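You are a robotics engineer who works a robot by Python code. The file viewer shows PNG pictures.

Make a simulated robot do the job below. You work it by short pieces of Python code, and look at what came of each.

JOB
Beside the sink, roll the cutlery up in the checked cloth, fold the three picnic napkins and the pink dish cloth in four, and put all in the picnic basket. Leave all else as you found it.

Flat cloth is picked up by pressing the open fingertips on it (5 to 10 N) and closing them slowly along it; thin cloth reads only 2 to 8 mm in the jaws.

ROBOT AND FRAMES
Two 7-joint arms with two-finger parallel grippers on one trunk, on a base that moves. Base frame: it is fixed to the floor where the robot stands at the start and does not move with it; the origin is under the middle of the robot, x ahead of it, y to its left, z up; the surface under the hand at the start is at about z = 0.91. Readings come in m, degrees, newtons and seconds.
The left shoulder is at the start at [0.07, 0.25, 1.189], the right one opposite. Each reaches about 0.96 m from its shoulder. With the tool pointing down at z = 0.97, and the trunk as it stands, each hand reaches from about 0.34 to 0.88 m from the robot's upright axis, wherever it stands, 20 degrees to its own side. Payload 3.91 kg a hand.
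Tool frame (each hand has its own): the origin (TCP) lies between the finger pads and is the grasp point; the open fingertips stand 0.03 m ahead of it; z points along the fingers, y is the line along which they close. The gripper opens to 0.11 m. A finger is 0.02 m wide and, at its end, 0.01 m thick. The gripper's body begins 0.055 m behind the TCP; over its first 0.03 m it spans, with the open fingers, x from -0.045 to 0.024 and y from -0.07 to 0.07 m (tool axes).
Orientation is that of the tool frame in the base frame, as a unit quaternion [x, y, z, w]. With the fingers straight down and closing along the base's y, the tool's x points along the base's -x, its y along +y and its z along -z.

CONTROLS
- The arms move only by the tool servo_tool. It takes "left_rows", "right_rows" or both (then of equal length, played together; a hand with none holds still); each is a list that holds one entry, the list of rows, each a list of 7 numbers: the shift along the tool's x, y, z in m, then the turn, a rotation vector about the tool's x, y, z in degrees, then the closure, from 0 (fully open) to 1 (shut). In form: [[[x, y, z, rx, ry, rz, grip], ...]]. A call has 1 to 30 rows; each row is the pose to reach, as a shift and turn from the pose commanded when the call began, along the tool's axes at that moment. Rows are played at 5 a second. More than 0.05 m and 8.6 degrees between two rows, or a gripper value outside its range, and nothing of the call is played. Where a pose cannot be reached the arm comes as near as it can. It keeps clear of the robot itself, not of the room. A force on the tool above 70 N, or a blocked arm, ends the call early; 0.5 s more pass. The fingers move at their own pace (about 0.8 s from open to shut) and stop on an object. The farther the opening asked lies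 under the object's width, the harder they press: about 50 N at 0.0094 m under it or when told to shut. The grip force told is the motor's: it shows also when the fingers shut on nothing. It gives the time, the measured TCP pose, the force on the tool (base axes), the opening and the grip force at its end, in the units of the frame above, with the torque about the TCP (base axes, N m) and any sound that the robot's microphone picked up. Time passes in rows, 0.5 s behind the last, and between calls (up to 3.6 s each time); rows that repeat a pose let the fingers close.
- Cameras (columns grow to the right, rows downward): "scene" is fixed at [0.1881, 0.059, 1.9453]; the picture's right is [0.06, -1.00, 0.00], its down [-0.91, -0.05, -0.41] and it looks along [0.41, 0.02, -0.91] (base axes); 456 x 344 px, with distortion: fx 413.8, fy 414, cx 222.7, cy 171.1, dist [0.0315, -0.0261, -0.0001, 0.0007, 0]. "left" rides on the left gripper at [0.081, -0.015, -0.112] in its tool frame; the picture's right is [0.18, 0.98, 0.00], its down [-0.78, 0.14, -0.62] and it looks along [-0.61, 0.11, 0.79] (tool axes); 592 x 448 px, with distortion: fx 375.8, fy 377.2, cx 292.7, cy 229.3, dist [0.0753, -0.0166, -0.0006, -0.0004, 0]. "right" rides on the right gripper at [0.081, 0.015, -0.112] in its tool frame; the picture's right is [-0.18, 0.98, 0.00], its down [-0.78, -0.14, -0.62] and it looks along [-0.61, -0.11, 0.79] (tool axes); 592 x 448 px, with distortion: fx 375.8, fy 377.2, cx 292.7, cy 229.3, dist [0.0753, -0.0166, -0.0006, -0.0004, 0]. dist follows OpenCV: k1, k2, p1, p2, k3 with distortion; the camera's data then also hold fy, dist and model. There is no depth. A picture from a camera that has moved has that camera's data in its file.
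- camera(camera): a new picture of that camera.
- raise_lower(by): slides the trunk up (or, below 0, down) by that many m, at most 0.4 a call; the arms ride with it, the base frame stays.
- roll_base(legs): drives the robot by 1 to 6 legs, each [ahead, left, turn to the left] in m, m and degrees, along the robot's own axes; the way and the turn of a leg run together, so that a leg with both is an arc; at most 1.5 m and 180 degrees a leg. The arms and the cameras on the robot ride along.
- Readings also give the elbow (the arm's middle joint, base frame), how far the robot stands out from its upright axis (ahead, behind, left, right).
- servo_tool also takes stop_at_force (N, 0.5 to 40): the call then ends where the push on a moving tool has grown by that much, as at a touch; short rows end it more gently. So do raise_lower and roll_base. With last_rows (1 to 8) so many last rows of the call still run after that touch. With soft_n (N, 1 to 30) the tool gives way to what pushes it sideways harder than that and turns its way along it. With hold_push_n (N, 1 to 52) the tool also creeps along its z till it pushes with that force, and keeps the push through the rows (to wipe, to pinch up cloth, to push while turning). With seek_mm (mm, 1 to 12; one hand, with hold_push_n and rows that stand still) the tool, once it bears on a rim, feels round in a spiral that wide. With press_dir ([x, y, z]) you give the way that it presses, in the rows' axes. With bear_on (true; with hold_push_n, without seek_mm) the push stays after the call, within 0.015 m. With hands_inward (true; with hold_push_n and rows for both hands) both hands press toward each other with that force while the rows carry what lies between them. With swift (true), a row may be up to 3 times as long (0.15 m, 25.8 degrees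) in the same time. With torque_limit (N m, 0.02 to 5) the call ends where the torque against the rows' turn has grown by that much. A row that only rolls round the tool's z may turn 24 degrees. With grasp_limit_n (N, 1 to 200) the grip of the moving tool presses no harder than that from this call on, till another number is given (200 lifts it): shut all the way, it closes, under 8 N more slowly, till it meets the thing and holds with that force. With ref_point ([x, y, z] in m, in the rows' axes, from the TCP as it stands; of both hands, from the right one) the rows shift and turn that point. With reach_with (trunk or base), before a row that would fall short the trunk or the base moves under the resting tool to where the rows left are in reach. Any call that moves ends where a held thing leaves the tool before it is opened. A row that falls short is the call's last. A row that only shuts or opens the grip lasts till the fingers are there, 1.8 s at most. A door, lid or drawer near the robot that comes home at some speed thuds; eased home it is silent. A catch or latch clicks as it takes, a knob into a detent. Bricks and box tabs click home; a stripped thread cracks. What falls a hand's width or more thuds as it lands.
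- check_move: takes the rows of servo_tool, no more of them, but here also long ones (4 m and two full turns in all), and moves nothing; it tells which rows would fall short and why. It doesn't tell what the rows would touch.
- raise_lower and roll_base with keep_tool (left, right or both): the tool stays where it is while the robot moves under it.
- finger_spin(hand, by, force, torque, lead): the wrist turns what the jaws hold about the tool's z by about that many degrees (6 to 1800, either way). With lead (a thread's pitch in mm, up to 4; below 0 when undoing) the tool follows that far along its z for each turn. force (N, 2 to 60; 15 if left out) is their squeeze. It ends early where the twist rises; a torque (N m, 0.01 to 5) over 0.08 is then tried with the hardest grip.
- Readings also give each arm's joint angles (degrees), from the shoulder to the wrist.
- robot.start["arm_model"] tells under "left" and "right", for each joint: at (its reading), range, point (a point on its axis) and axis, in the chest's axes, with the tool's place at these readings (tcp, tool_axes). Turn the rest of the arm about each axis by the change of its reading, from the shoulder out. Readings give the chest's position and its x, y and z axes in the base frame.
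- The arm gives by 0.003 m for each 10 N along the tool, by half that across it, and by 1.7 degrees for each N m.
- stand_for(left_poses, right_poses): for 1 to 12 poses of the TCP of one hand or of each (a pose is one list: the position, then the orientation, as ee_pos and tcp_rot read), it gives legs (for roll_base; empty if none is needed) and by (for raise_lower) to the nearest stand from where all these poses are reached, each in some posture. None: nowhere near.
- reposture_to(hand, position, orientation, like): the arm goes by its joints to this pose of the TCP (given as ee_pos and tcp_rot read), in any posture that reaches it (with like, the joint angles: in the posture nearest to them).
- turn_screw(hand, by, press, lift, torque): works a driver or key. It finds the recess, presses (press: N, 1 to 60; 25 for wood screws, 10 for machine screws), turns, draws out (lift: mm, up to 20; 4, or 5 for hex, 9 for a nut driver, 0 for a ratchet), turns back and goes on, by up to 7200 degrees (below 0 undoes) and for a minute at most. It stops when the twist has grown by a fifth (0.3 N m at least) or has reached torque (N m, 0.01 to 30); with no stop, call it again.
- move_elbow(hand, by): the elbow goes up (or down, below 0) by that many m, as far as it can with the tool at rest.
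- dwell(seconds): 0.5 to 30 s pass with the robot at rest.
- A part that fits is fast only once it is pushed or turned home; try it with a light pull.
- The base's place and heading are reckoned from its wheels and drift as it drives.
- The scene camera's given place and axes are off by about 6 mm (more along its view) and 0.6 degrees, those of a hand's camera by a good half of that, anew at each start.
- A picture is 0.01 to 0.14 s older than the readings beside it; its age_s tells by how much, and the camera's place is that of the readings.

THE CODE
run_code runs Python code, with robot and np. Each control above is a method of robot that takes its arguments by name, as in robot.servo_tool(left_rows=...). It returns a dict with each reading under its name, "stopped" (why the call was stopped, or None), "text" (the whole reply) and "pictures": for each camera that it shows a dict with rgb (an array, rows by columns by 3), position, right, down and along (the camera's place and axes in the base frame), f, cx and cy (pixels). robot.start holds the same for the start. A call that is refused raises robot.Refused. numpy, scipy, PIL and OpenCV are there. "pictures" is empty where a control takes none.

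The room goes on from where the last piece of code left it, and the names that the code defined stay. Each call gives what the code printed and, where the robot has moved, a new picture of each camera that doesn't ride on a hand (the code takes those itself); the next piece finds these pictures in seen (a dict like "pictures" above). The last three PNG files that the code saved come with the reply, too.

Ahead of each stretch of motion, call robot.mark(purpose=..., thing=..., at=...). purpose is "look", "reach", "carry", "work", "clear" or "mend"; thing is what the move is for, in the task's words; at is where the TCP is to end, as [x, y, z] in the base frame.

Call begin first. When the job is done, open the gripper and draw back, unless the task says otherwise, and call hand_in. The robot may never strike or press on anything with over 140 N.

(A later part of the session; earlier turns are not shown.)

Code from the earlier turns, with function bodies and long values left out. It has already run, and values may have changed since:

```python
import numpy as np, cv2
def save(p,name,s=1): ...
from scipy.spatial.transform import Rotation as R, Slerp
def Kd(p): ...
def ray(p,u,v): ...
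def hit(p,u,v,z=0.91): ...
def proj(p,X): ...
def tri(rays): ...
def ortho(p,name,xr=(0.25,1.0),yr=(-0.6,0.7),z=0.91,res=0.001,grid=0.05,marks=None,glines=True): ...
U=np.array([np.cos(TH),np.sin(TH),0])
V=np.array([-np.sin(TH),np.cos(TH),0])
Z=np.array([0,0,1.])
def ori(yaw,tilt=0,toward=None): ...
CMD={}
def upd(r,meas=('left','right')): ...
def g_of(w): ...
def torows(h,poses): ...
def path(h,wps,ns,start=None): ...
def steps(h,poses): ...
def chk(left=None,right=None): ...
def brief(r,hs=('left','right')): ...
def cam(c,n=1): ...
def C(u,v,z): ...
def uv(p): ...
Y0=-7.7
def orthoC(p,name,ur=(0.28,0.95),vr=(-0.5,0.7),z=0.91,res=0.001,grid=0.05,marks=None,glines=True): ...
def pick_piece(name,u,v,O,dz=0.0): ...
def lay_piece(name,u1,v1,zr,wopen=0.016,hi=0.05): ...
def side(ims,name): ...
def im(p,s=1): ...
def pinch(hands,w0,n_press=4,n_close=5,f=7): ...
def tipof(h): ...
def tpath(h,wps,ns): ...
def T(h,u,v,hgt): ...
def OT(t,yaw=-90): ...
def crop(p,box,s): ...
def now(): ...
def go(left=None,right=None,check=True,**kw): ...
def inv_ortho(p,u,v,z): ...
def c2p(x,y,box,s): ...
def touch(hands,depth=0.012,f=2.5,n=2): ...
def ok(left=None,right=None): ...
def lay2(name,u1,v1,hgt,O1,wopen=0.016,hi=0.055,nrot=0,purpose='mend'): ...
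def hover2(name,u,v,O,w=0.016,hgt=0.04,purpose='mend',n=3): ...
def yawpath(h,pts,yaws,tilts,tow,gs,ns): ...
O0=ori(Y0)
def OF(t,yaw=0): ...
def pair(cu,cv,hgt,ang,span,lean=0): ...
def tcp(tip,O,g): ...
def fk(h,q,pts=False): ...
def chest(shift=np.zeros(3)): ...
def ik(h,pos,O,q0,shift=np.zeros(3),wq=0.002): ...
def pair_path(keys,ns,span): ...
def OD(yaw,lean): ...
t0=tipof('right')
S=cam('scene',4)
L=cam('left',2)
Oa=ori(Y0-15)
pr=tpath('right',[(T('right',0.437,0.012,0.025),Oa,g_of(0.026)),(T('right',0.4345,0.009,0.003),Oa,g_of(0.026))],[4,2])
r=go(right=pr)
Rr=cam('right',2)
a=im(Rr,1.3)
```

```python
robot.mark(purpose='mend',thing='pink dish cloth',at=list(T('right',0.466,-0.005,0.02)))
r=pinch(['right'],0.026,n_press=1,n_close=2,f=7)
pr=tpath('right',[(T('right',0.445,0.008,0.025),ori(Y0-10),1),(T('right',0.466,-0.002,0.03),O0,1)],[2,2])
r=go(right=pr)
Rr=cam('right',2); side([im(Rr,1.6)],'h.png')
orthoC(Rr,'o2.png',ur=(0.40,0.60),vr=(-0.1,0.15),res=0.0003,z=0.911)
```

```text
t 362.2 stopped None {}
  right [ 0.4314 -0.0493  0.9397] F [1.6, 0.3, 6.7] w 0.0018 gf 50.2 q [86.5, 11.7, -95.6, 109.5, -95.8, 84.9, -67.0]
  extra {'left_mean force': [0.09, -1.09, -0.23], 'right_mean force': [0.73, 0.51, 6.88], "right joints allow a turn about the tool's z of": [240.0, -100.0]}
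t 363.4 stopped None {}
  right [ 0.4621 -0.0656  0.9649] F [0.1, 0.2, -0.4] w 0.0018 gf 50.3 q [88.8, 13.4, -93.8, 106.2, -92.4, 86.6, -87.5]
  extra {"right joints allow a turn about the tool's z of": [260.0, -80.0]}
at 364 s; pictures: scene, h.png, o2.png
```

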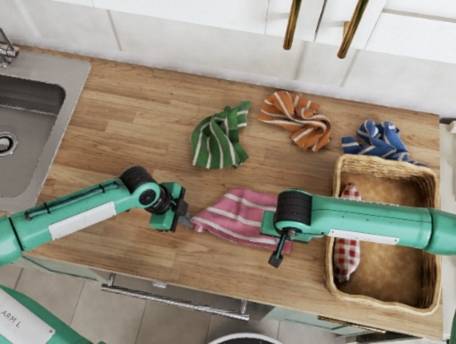

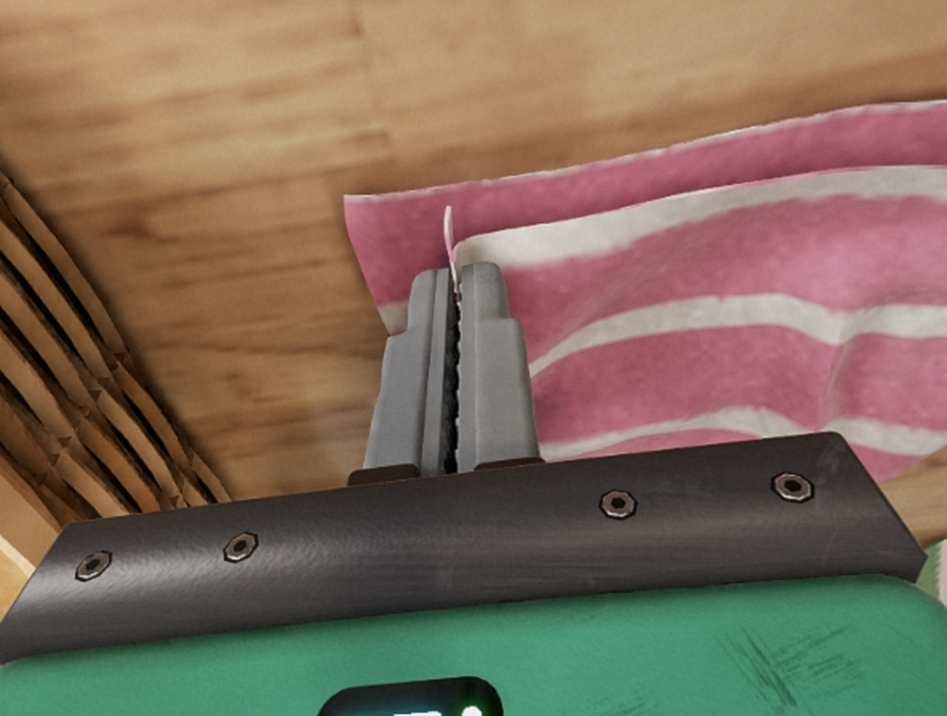

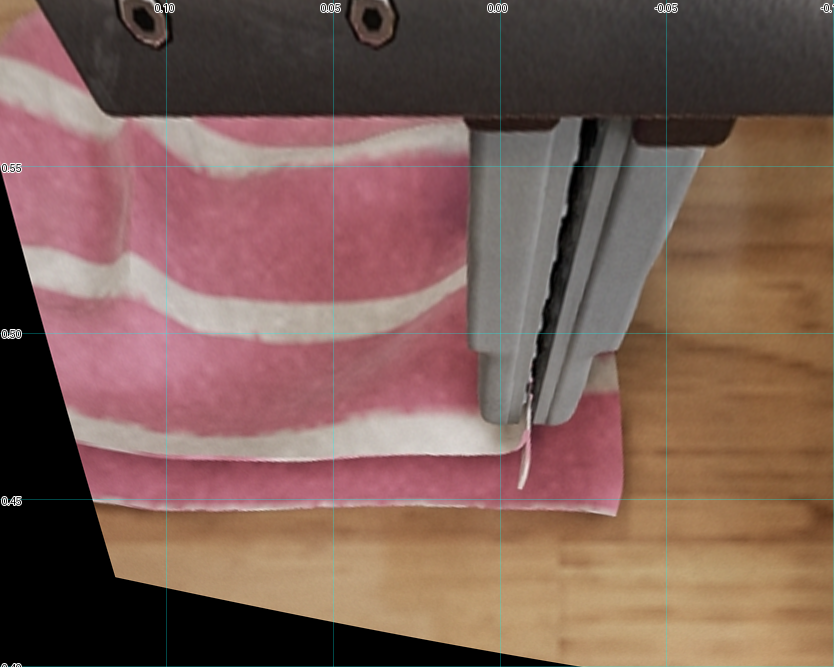

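```python
robot.mark(purpose='mend',thing='pink dish cloth',at=list(T('right',0.461,-0.006,0.033)))
pr=tpath('right',[(T('right',0.461,0.005,0.008),O0,1),(T('right',0.461,-0.006,0.006),O0,g_of(0.027)),(T('right',0.461,-0.006,0.0035),O0,g_of(0.027))],[2,2,1])
r=go(right=pr)
Rr=cam('right',2); side([im(Rr,1.6)],'h.png')
```

```text
t 365.3 stopped None {}
  right [ 0.4567 -0.0676  0.9404] F [-0.1, 0.1, 4.0] w 0.0266 gf 0.1 q [86.8, 13.8, -95.5, 106.9, -94.9, 84.8, -87.0]
  extra {"right joints allow a turn about the tool's z of": [260.0, -80.0]}
at 366 s; pictures: scene, h.png
```

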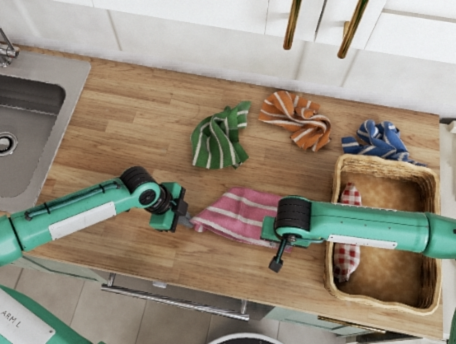

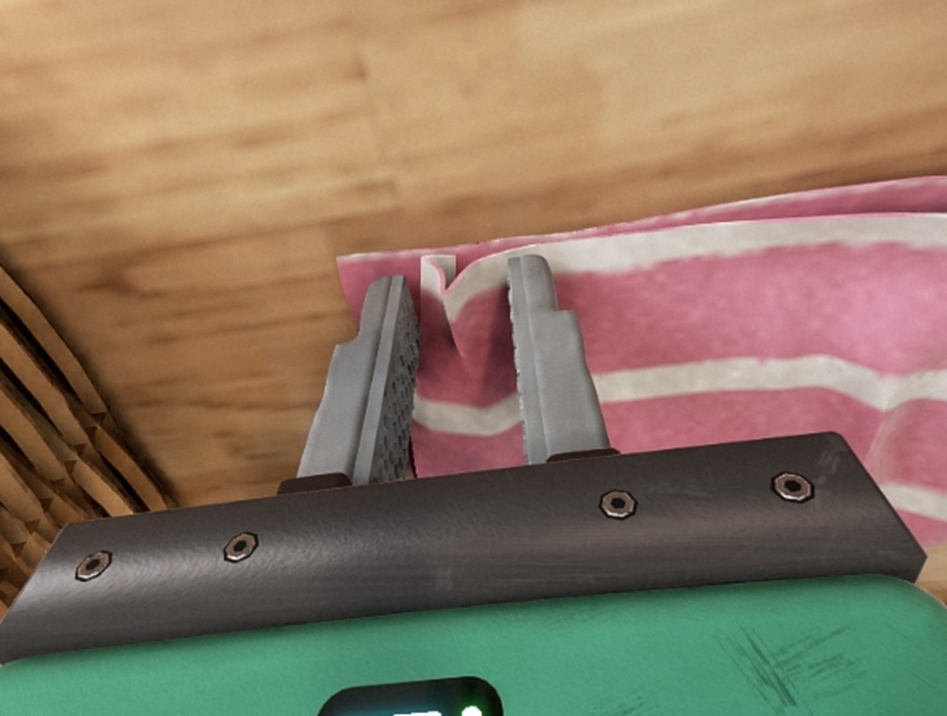

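```python
robot.mark(purpose='mend',thing='pink dish cloth',at=list(T('right',0.55,-0.005,0.19)))
r=pinch(['right'],0.027,n_press=1,n_close=2,f=7)
if r['right_grip_width']>0.0012:
    OL=CMD['left'][1]
    pl=tpath('left',[(T('left',0.50,0.228,0.09),OL,1),(T('left',0.55,0.233,0.155),OL,1)],[3,3])
    pr=tpath('right',[(T('right',0.495,-0.006,0.095),O0,1),(T('right',0.55,-0.006,0.165),O0,1)],[3,3])
    r=go(left=pl,right=pr)
S=cam('scene',3); L=cam('left',2); Rr=cam('right',2)
side([im(Rr,1.3),im(L,1.3)],'h.png'); side([crop(S,(120,120,360,300),4)],'s.png')
```

```text
t 371.6 stopped None {}
  right [ 0.4563 -0.0672  0.9403] F [1.7, 0.8, 8.0] w 0.0038 gf 5.3 q [86.8, 13.8, -95.5, 107.0, -95.1, 84.7, -86.9]
  extra {'left_mean force': [-0.27, -2.71, -0.73], 'right_mean force': [0.68, 1.72, 6.9], "right joints allow a turn about the tool's z of": [260.0, -80.0]}
t 373.2 stopped None {}
  left [0.5799 0.1694 1.0917] F [-0.5, -4.3, -0.6] w 0.0024 gf 50.1 q [116.5, 63.5, -112.7, 105.0, 123.7, -71.5, -55.0]
  right [ 0.5459 -0.0782  1.0997] F [0.9, 4.0, -0.3] w 0.0028 gf 50.0 q [98.4, 11.8, -85.4, 90.1, -81.4, 96.5, -101.3]
  extra {"left joints allow a turn about the tool's z of": [120.0, -240.0], "right joints allow a turn about the tool's z of": [280.0, -70.0]}
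at 374 s; pictures: scene, h.png, s.png
```

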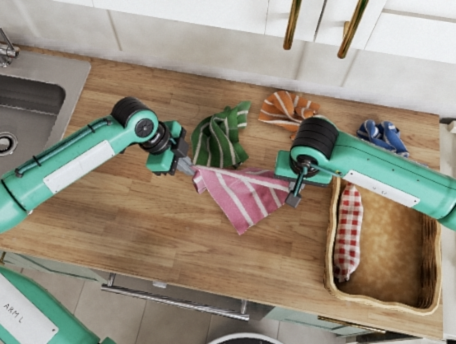

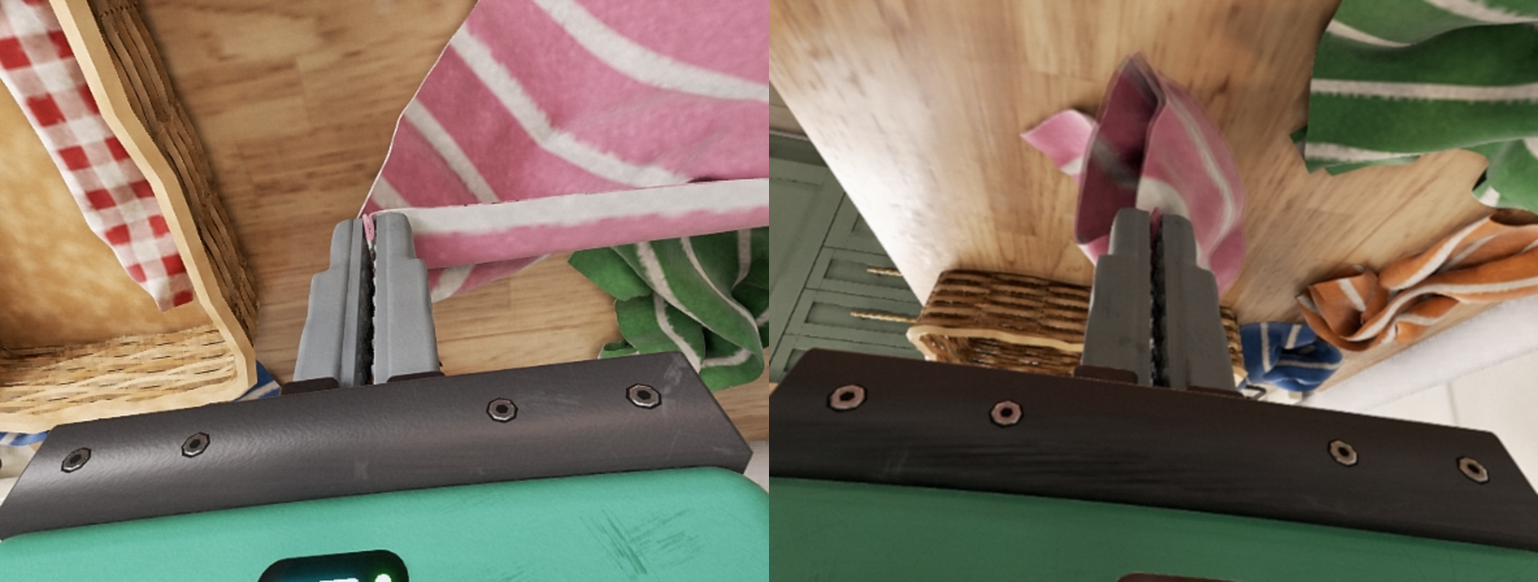

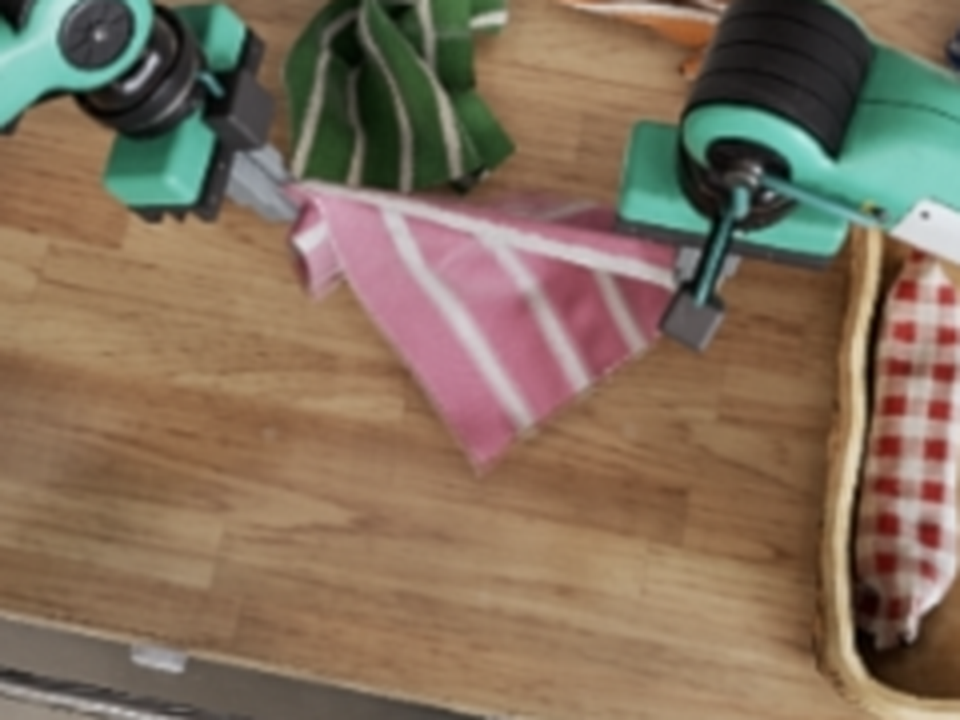

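```python
robot.mark(purpose='mend',thing='pink dish cloth',at=list(T('left',0.42,0.30,0.04)))
OL=CMD['left'][1]
OL2=R.from_rotvec(np.cross(-Z,U)*np.radians(25))*OD(-90,20)
pl=tpath('left',[(T('left',0.51,0.265,0.085),OL,1),(T('left',0.45,0.292,0.025),OL2,1),(T('left',0.425,0.295,0.012),OL2,1)],[3,3,2])
pr=tpath('right',[(T('right',0.51,0.032,0.09),O0,1),(T('right',0.45,0.06,0.025),O0,1),(T('right',0.425,0.062,0.012),O0,1)],[3,3,2])
chk(pl,pr)
r=go(left=pl,right=pr)
S=cam('scene',3); L=cam('left',2); Rr=cam('right',2)
side([im(Rr,1.3),im(L,1.3)],'h.png'); side([crop(S,(100,120,340,300),4)],'s.png')
```

```text
left 8 rows, max step 0.035 m 8.7 deg
right 8 rows, max step 0.034 m 0.0 deg
every row is in reach
Traceback (most recent call last):
  File "code99", line 8, in <module>
    r=go(left=pl,right=pr)
  File "code26", line 11, in go
    r=_go(left=left,right=right,**kw)
  File "code3", line 54, in go
    r=robot.servo_tool(**kw)
Refused: row 4 steps farther than a row can; nothing moved
at 375 s; pictures: scene
```

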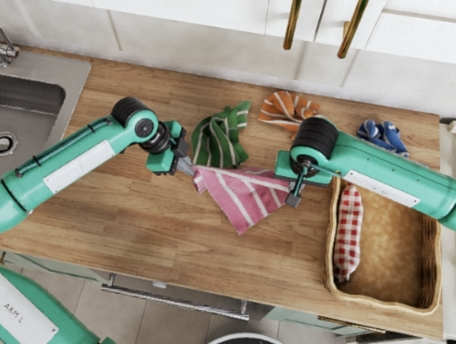

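```python
def mid(A,B,f=0.5): return Slerp([0,1],R.concatenate([A,B]))(f)
pl=tpath('left',[(T('left',0.51,0.265,0.085),mid(OL,OL2,0.4),1),(T('left',0.45,0.292,0.025),OL2,1),(T('left',0.425,0.295,0.012),OL2,1)],[3,3,2])
r=go(left=pl,right=pr)
S=cam('scene',3); L=cam('left',2); Rr=cam('right',2)
side([im(Rr,1.3),im(L,1.3)],'h.png'); side([crop(S,(100,120,340,300),4)],'s.png')
```

```text
t 376.9 stopped None {}
  left [0.4515 0.2465 0.9478] F [0.3, -1.6, -0.3] w 0.0024 gf 50.1 q [109.3, 95.2, -123.6, 136.7, 76.2, -50.4, -50.7]
  right [0.4299 0.0038 0.9459] F [0.7, 0.7, -0.6] w 0.0028 gf 49.7 q [87.2, 3.7, -95.0, 103.4, -93.5, 85.9, -80.4]
  extra {"left joints allow a turn about the tool's z of": [120.0, -220.0], "right joints allow a turn about the tool's z of": [260.0, -90.0]}
at 377 s; pictures: scene, h.png, s.png
```

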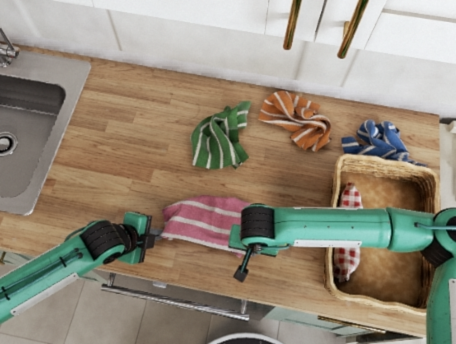

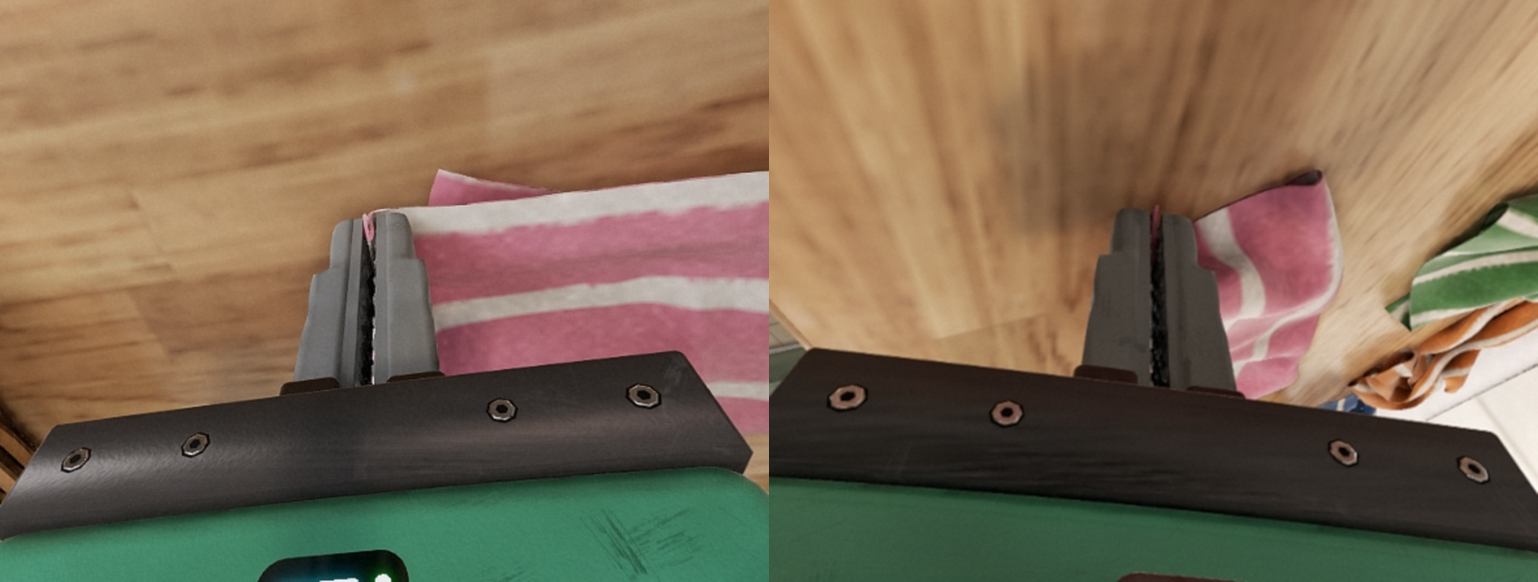

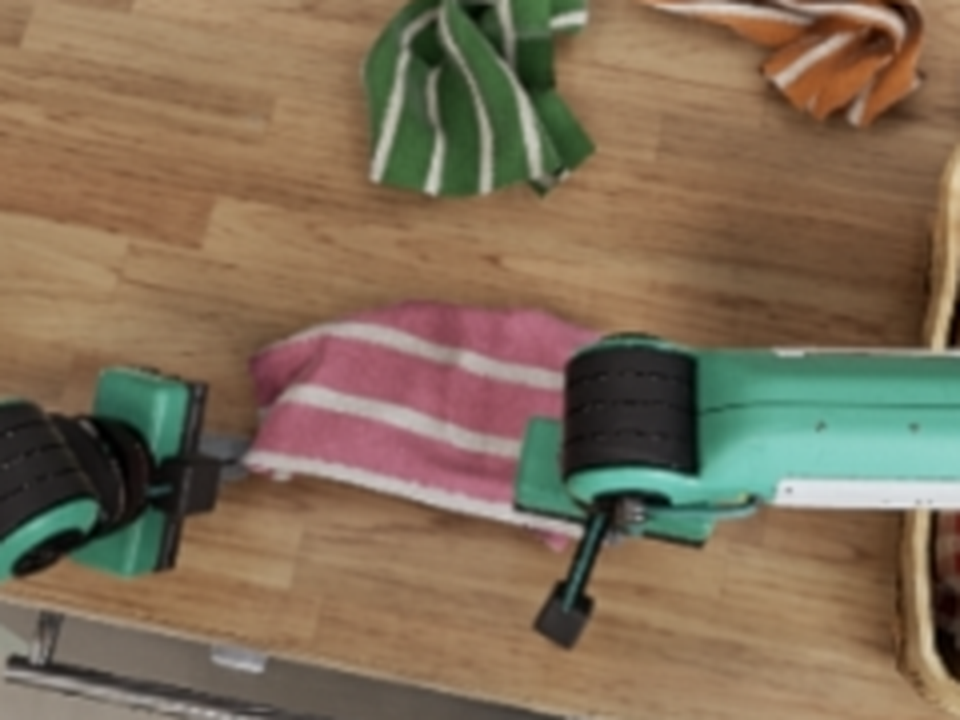

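```python
robot.mark(purpose='mend',thing='pink dish cloth',at=list(T('left',0.42,0.27,0.10)))
t0=tipof('left'); g=g_of(0.028)
pl=tpath('left',[(t0,OL2,g),(T('left',0.42,0.32,0.04),mid(OL2,O0,0.1),g),(T('left',0.42,0.27,0.08),O0,g)],[2,2,11])
t1=tipof('right')
pr=tpath('right',[(t1,O0,1),(T('right',0.395,0.005,0.03),O0,1),(T('right',0.395,0.005,0.03),O0,1)],[4,4,7])
chk(pl,pr)
r=go(left=pl,right=pr)
S=cam('scene',3); L=cam('left',2); Rr=cam('right',2)
side([im(Rr,1.3),im(L,1.3)],'h.png'); side([crop(S,(100,120,340,300),4)],'s.png')
orthoC(L,'o2.png',ur=(0.33,0.60),vr=(0.1,0.4),res=0.0003,z=0.915)
```

```text
left 15 rows, max step 0.020 m 8.1 deg
right 15 rows, max step 0.023 m 0.0 deg
every row is in reach
t 381.3 stopped None {}
  left [0.4535 0.211  1.02  ] F [0.1, -0.9, -0.2] w 0.0284 gf 0.0 q [115.8, 70.4, -114.9, 131.3, 95.9, -84.6, 58.7]
  right [ 0.3923 -0.0481  0.9654] F [0.4, 0.3, -0.6] w 0.0028 gf 50.5 q [88.7, 11.3, -93.9, 115.4, -92.6, 87.0, -76.3]
  extra {"left joints allow a turn about the tool's z of": [230.0, -110.0], "right joints allow a turn about the tool's z of": [250.0, -90.0]}
at 381 s; pictures: scene, h.png, s.png, o2.png
```

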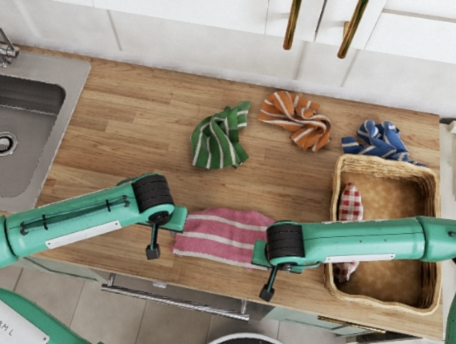

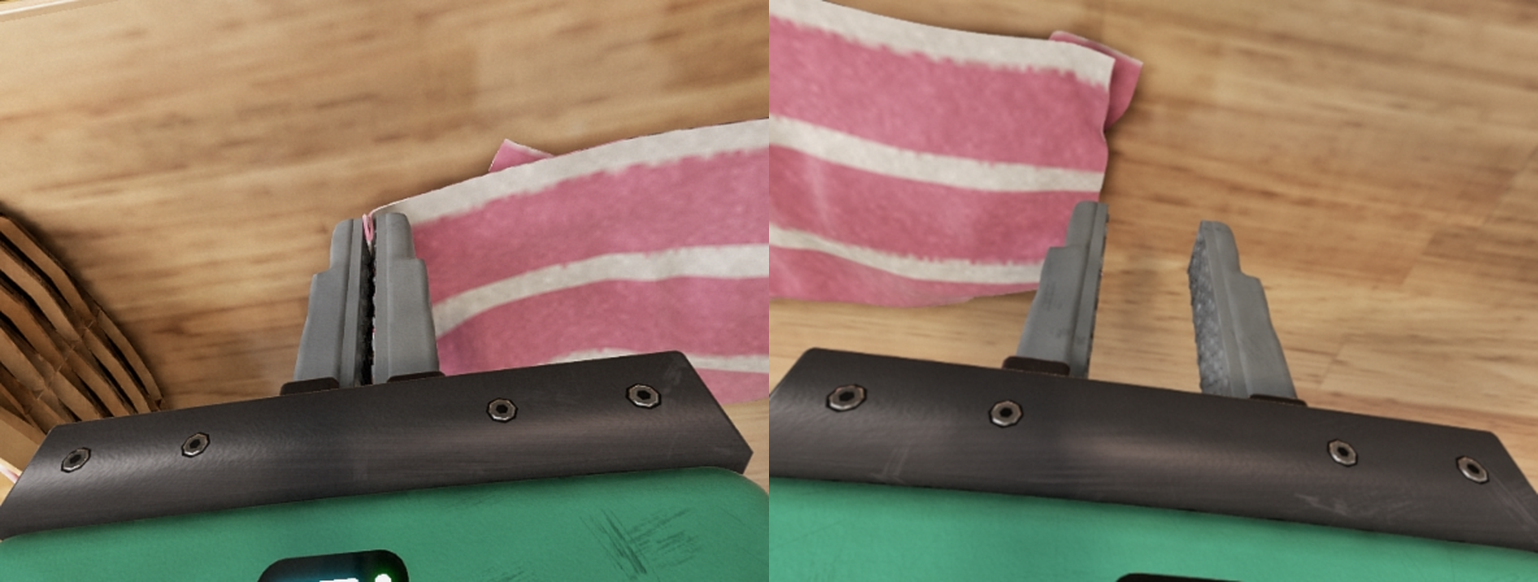

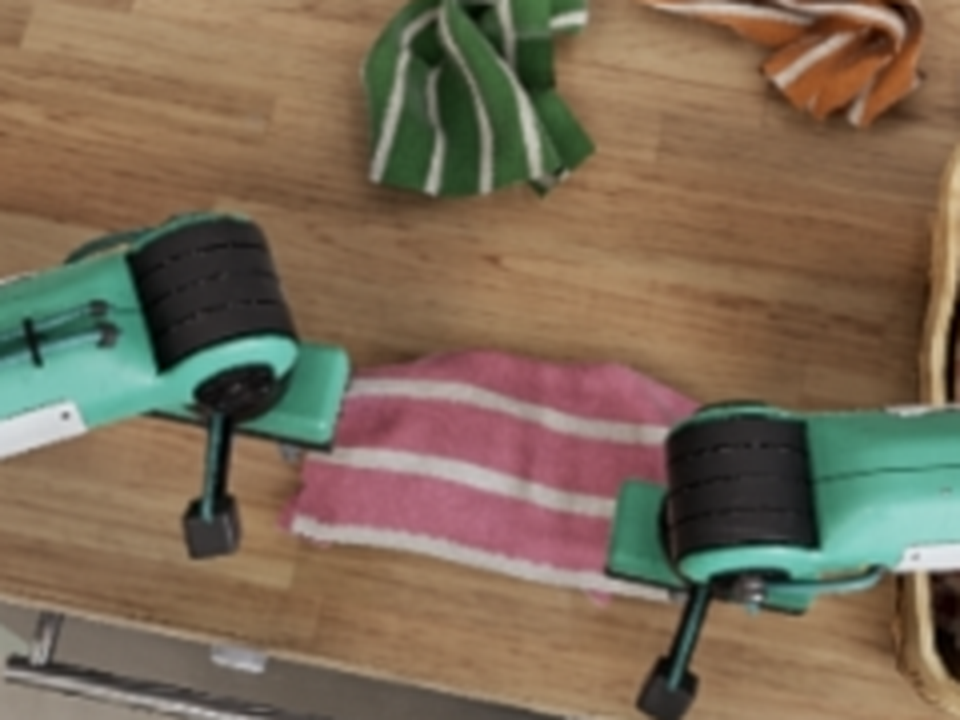

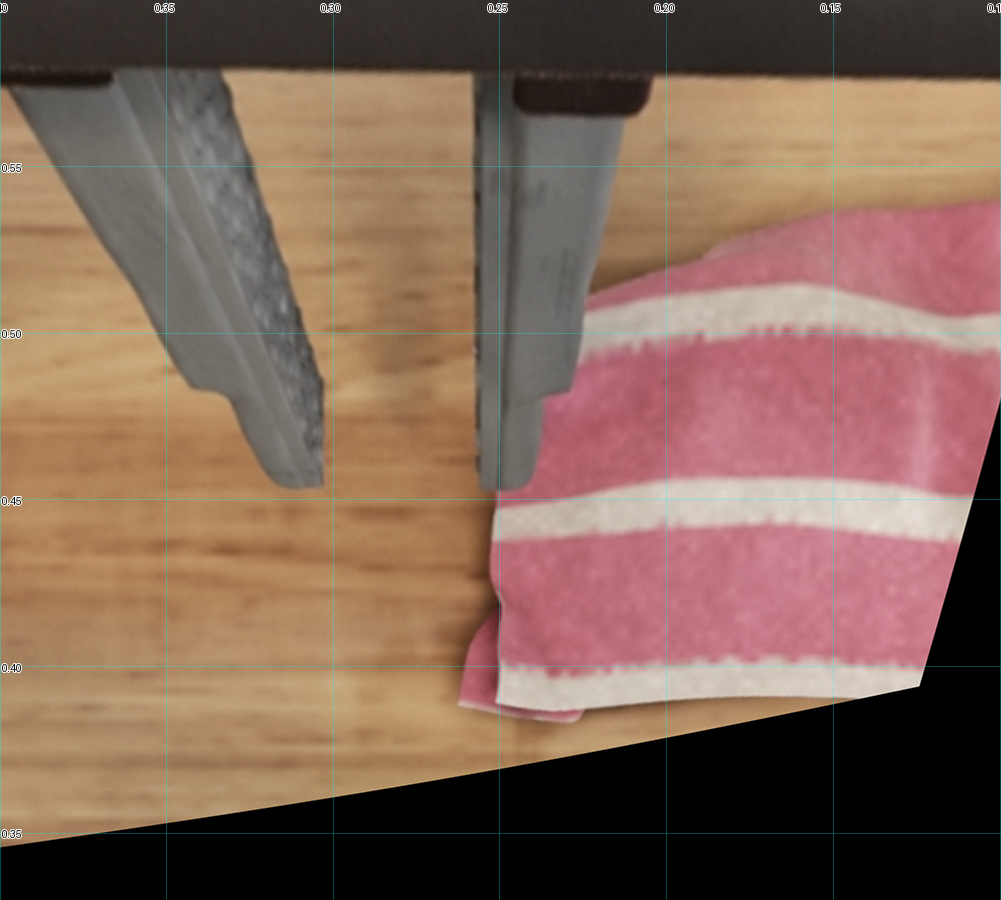

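```python
robot.mark(purpose='mend',thing='pink dish cloth',at=list(T('left',0.45,0.305,0.03)))
g=g_of(0.028)
Ot=ori(Y0,6,V)   # -v finger lower
print((Ot.apply([0,-1,0]))[2])
pl=tpath('left',[(T('left',0.396,0.277,0.02),Ot,g),(T('left',0.396,0.2765,0.003),Ot,g)],[3,2])
r=go(left=pl)
L=cam('left',2); side([im(L,1.5)],'h.png')
```

```text
-0.10452846326765347
t 382.5 stopped None {}
  left [0.4296 0.2176 0.9455] F [0.3, 0.3, 5.8] w 0.0282 gf 0.0 q [109.1, 69.0, -121.7, 135.2, 82.2, -81.0, 65.7]
  extra {"left joints allow a turn about the tool's z of": [240.0, -100.0]}
at 383 s; pictures: scene, h.png
```

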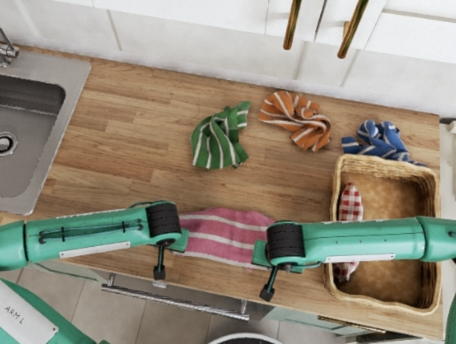

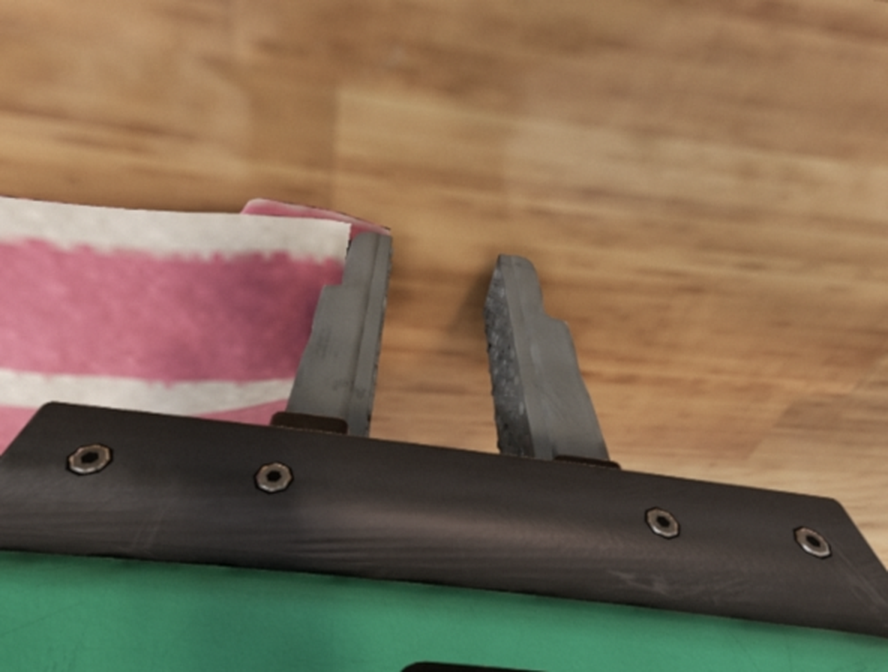

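```python
pl=tpath('left',[(T('left',0.41,0.30,0.003),Ot,g),(T('left',0.47,0.335,0.003),Ot,g),(T('left',0.465,0.325,0.03),Ot,g),(T('left',0.42,0.25,0.055),O0,g)],[2,3,2,3])
r=go(left=pl)
S=cam('scene',3); L=cam('left',2)
side([im(L,1.5)],'h.png'); 
orthoC(L,'o2.png',ur=(0.33,0.60),vr=(0.1,0.4),res=0.0003,z=0.915)
```

```text
t 385.0 stopped None {}
  left [0.4504 0.1914 0.995 ] F [0.2, -1.0, -0.3] w 0.0284 gf 0.0 q [112.6, 67.1, -116.1, 132.0, 92.8, -81.1, 62.8]
  extra {"left joints allow a turn about the tool's z of": [230.0, -110.0]}
at 385 s; pictures: scene, h.png, o2.png
```

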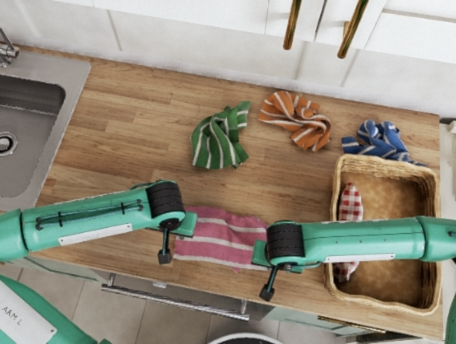

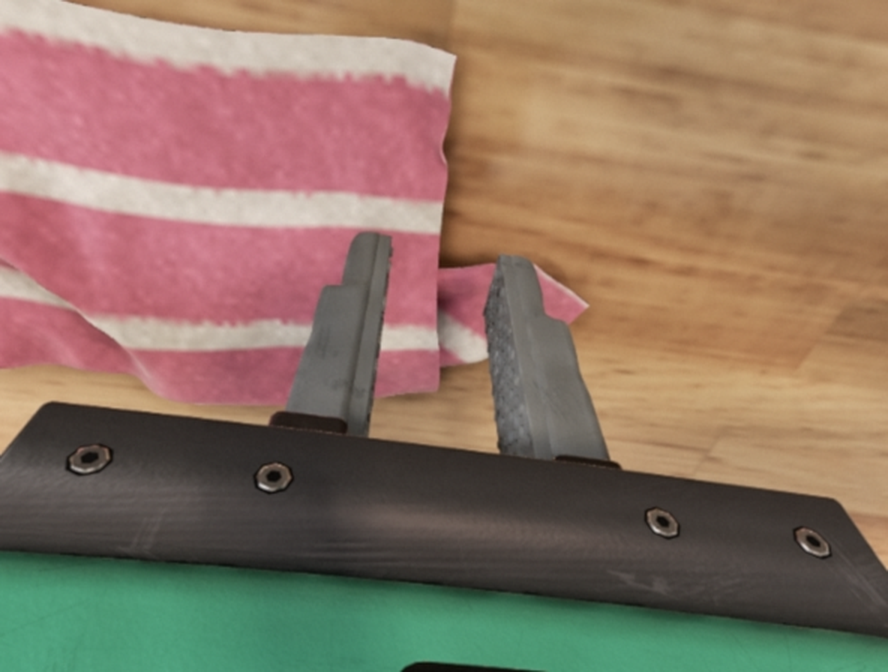

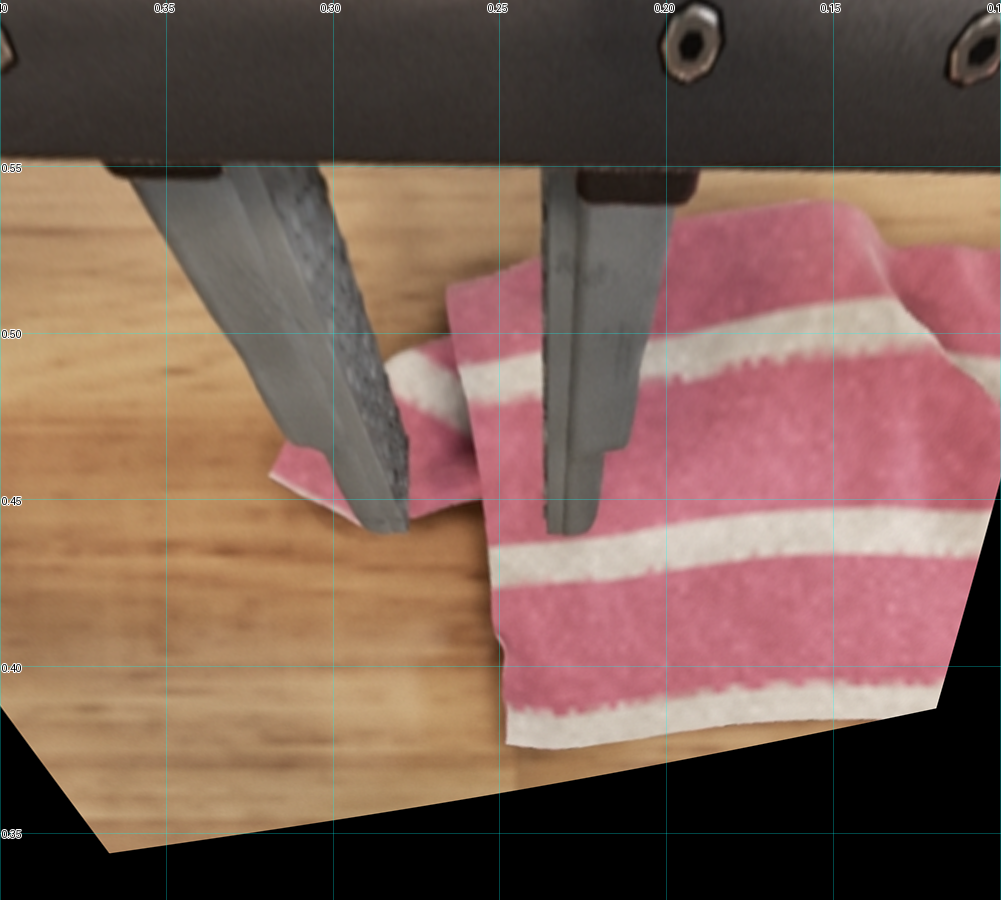

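```python
robot.mark(purpose='reach',thing='pink dish cloth',at=list(T('left',0.391,0.221,0.03)))
g=g_of(0.026)
pl=tpath('left',[(T('left',0.393,0.2225,0.018),O0,g),(T('left',0.391,0.2215,0.001),O0,g)],[2,2])
pr=tpath('right',[(T('right',0.395,0.005,0.03),O0,1),(T('right',0.393,0.012,0.012),O0,1)],[2,2])
r=go(left=pl,right=pr)
L=cam('left',2); a=im(L,1.2)
r=pinch(['left'],0.026,n_press=1,n_close=2,f=7)
L=cam('left',2); side([a,im(L,1.2)],'h.png')
```

```text
t 386.5 stopped None {}
  left [0.4177 0.1668 0.943 ] F [0.2, 1.0, 7.7] w 0.0252 gf 0.0 q [107.0, 63.4, -119.9, 136.3, 84.6, -75.0, 71.7]
  right [ 0.3908 -0.0413  0.9473] F [0.7, 0.2, -0.6] w 0.0028 gf 49.8 q [87.9, 10.2, -95.9, 114.5, -94.2, 85.4, -75.8]
  extra {"left joints allow a turn about the tool's z of": [240.0, -100.0], "right joints allow a turn about the tool's z of": [250.0, -90.0]}
t 388.3 stopped None {}
  left [0.4183 0.1673 0.9431] F [-0.3, -0.9, 6.1] w 0.0018 gf 50.1 q [107.0, 63.8, -119.8, 136.2, 84.7, -74.8, 71.2]
  extra {'left_mean force': [-0.21, -0.8, 6.49], 'right_mean force': [0.75, 0.35, -0.57], "left joints allow a turn about the tool's z of": [240.0, -100.0]}
at 388 s; pictures: scene, h.png
```

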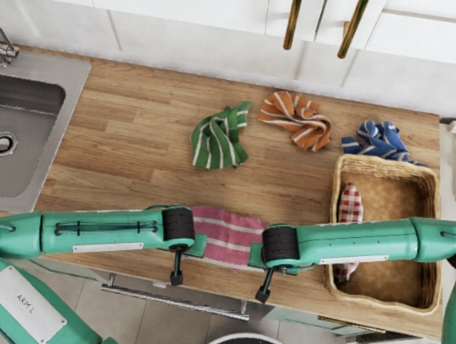

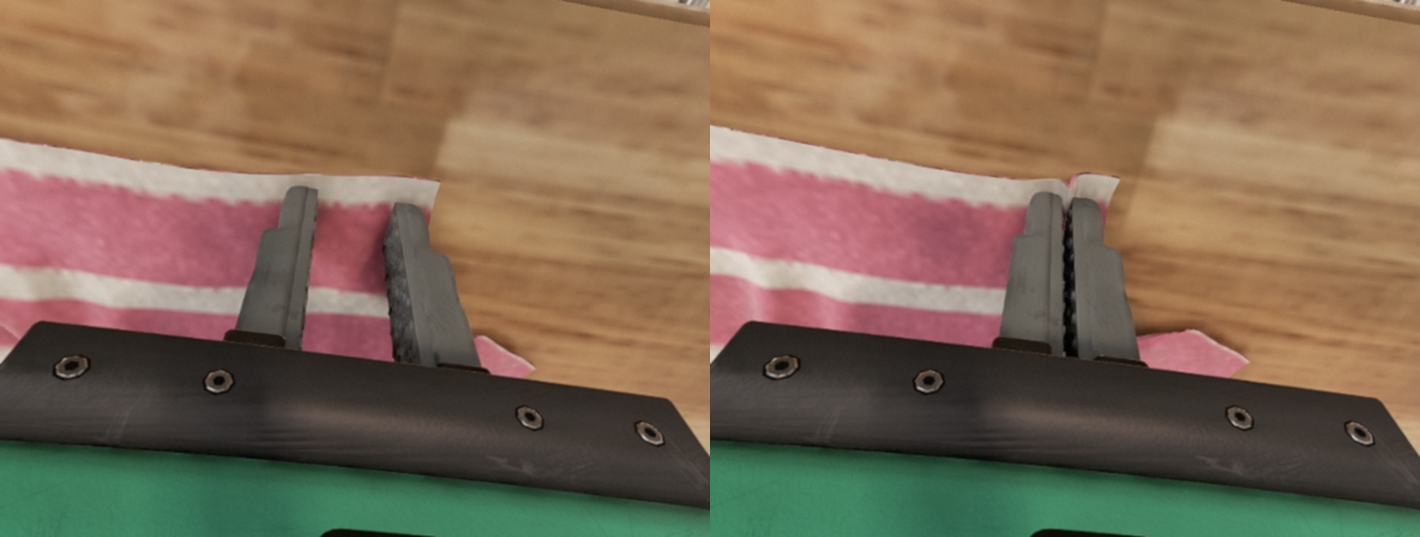

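```python
robot.mark(purpose='work',thing='pink dish cloth',at=list(T('left',0.40,0.23,0.33)))
def two(keys,ns,span,oris,grip=1):
    """keys: (u,vc,h,tilt); both hands side by side along v"""
    pl=tpath('left',[(T('left',k[0],k[1]+span/2,k[2]),oris[0](k[3]),grip) for k in keys],ns)
    pr=tpath('right',[(T('right',k[0],k[1]-span/2,k[2]+0.002),oris[1](k[3]),grip) for k in keys],ns)
    return pl,pr
pl,pr=two([(0.40,0.122,0.10,0),(0.40,0.125,0.30,0)],[4,6],0.211,(OF,OF))
chk(pl,pr)
r=go(left=pl,right=pr)
S=cam('scene',3); L=cam('left',2); Rr=cam('right',2)
side([im(Rr,1.3),im(L,1.3)],'h.png'); side([crop(S,(100,120,340,320),4)],'s.png')
```

```text
left 10 rows, max step 0.038 m 0.1 deg
right 10 rows, max step 0.039 m 0.0 deg
every row is in reach
t 391.4 stopped None {}
  left [0.425  0.1735 1.2402] F [0.0, -0.7, -0.3] w 0.0018 gf 49.9 q [135.9, 60.7, -100.6, 122.5, 124.6, -103.2, 63.9]
  right [ 0.4    -0.0334  1.2372] F [0.8, 0.5, -0.6] w 0.0028 gf 49.8 q [114.4, 8.9, -77.6, 101.6, -62.4, 100.0, -82.6]
  extra {"left joints allow a turn about the tool's z of": [240.0, -120.0], "right joints allow a turn about the tool's z of": [310.0, -90.0]}
at 393 s; pictures: scene, h.png, s.png
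```

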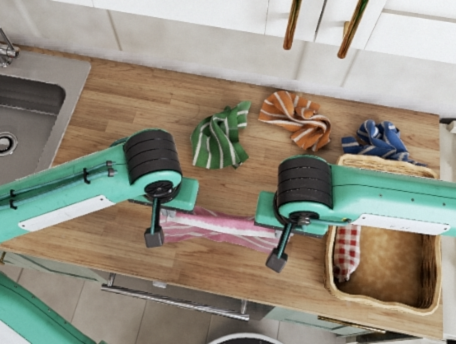

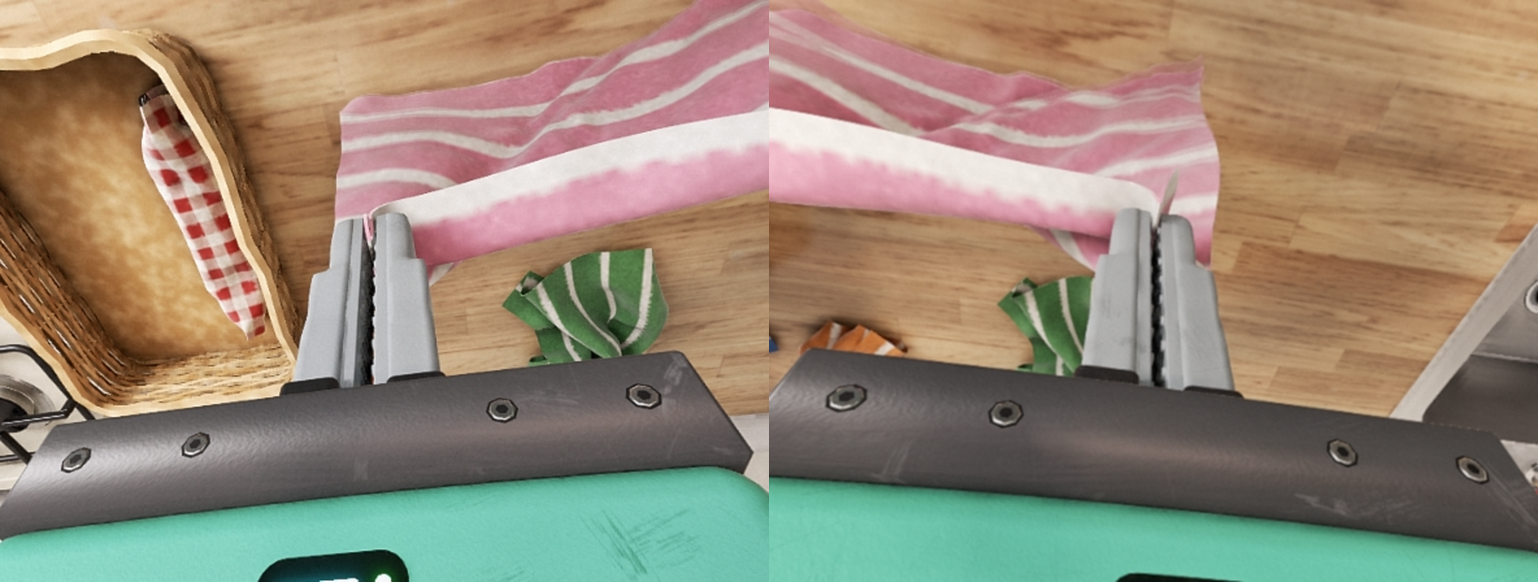

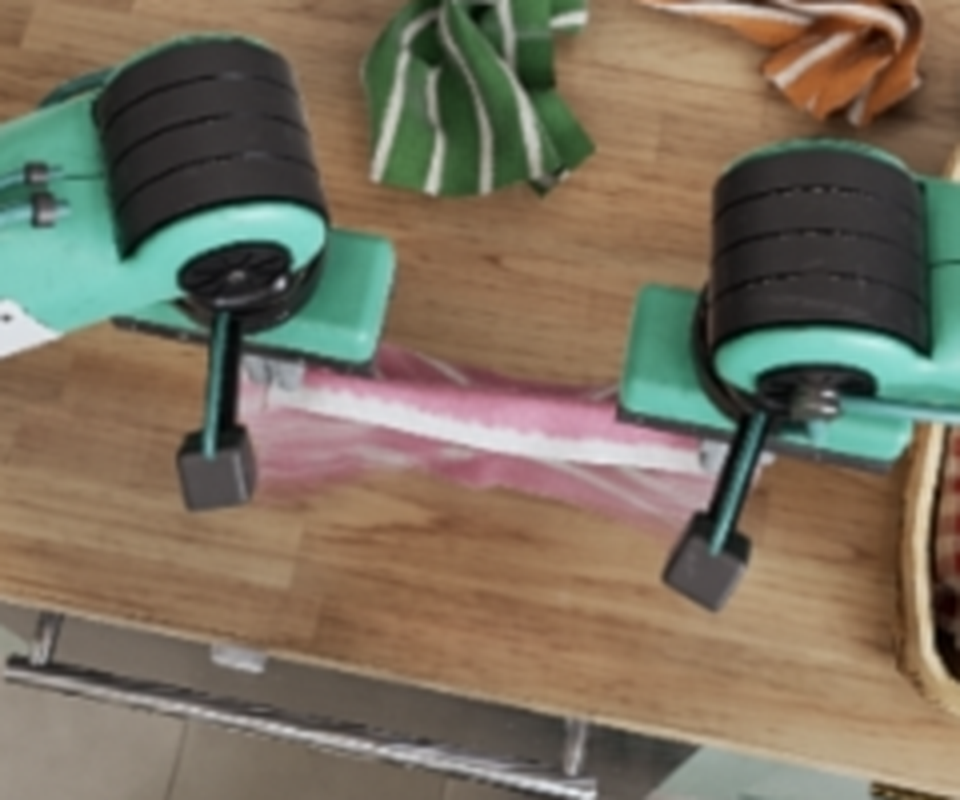

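```python
S=cam('scene',1); L=cam('left',1); Rr=cam('right',1)
side([im(Rr,1.5),im(L,1.5)],'h.png')
```

```text
at 393 s; pictures: h.png
```

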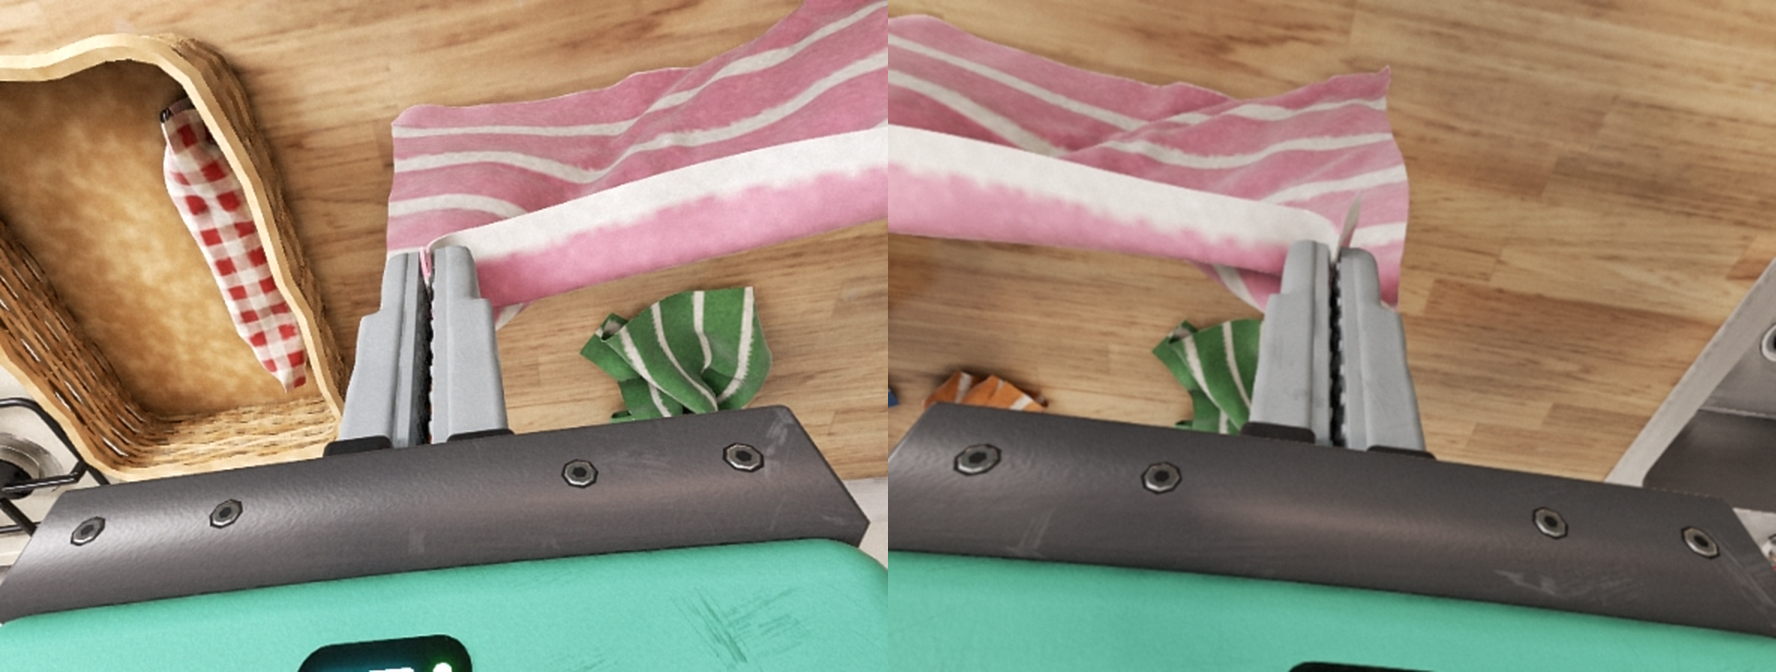

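```python
X,e=tri([ray(Rr,635/1.5,72/1.5),ray(L,(1185-888)/1.5,82/1.5)]); print(uv(X),e)
robot.mark(purpose='work',thing='pink dish cloth',at=list(T('left',0.60,0.23,0.14)))
pl,pr=two([(0.43,0.125,0.245,0),(0.51,0.125,0.185,0),(0.60,0.125,0.11,0)],[3,4,5],0.212,(OF,OF))
r=go(left=pl,right=pr)
S=cam('scene',3); L=cam('left',1); Rr=cam('right',1)
side([im(Rr,1.3),im(L,1.3)],'h.png')
orthoC(S,'o.png',ur=(0.32,0.70),vr=(-0.1,0.35),res=0.0005)
```

```text
[0.43004865 0.14172687 0.94649254] [4.952703482626068e-05, 4.9527034826205046e-05]
t 396.8 stopped None {}
  left [0.6252 0.1482 1.05  ] F [0.1, -0.7, 0.0] w 0.0018 gf 49.8 q [110.6, 48.8, -110.3, 99.6, 102.2, -83.4, 48.1]
  right [ 0.5986 -0.0616  1.0451] F [0.6, 0.3, -0.5] w 0.0028 gf 49.8 q [97.0, 6.7, -92.4, 79.0, -82.8, 90.0, -108.3]
  extra {"left joints allow a turn about the tool's z of": [220.0, -130.0], "right joints allow a turn about the tool's z of": [300.0, -60.0]}
at 397 s; pictures: scene, h.png, o.png
```

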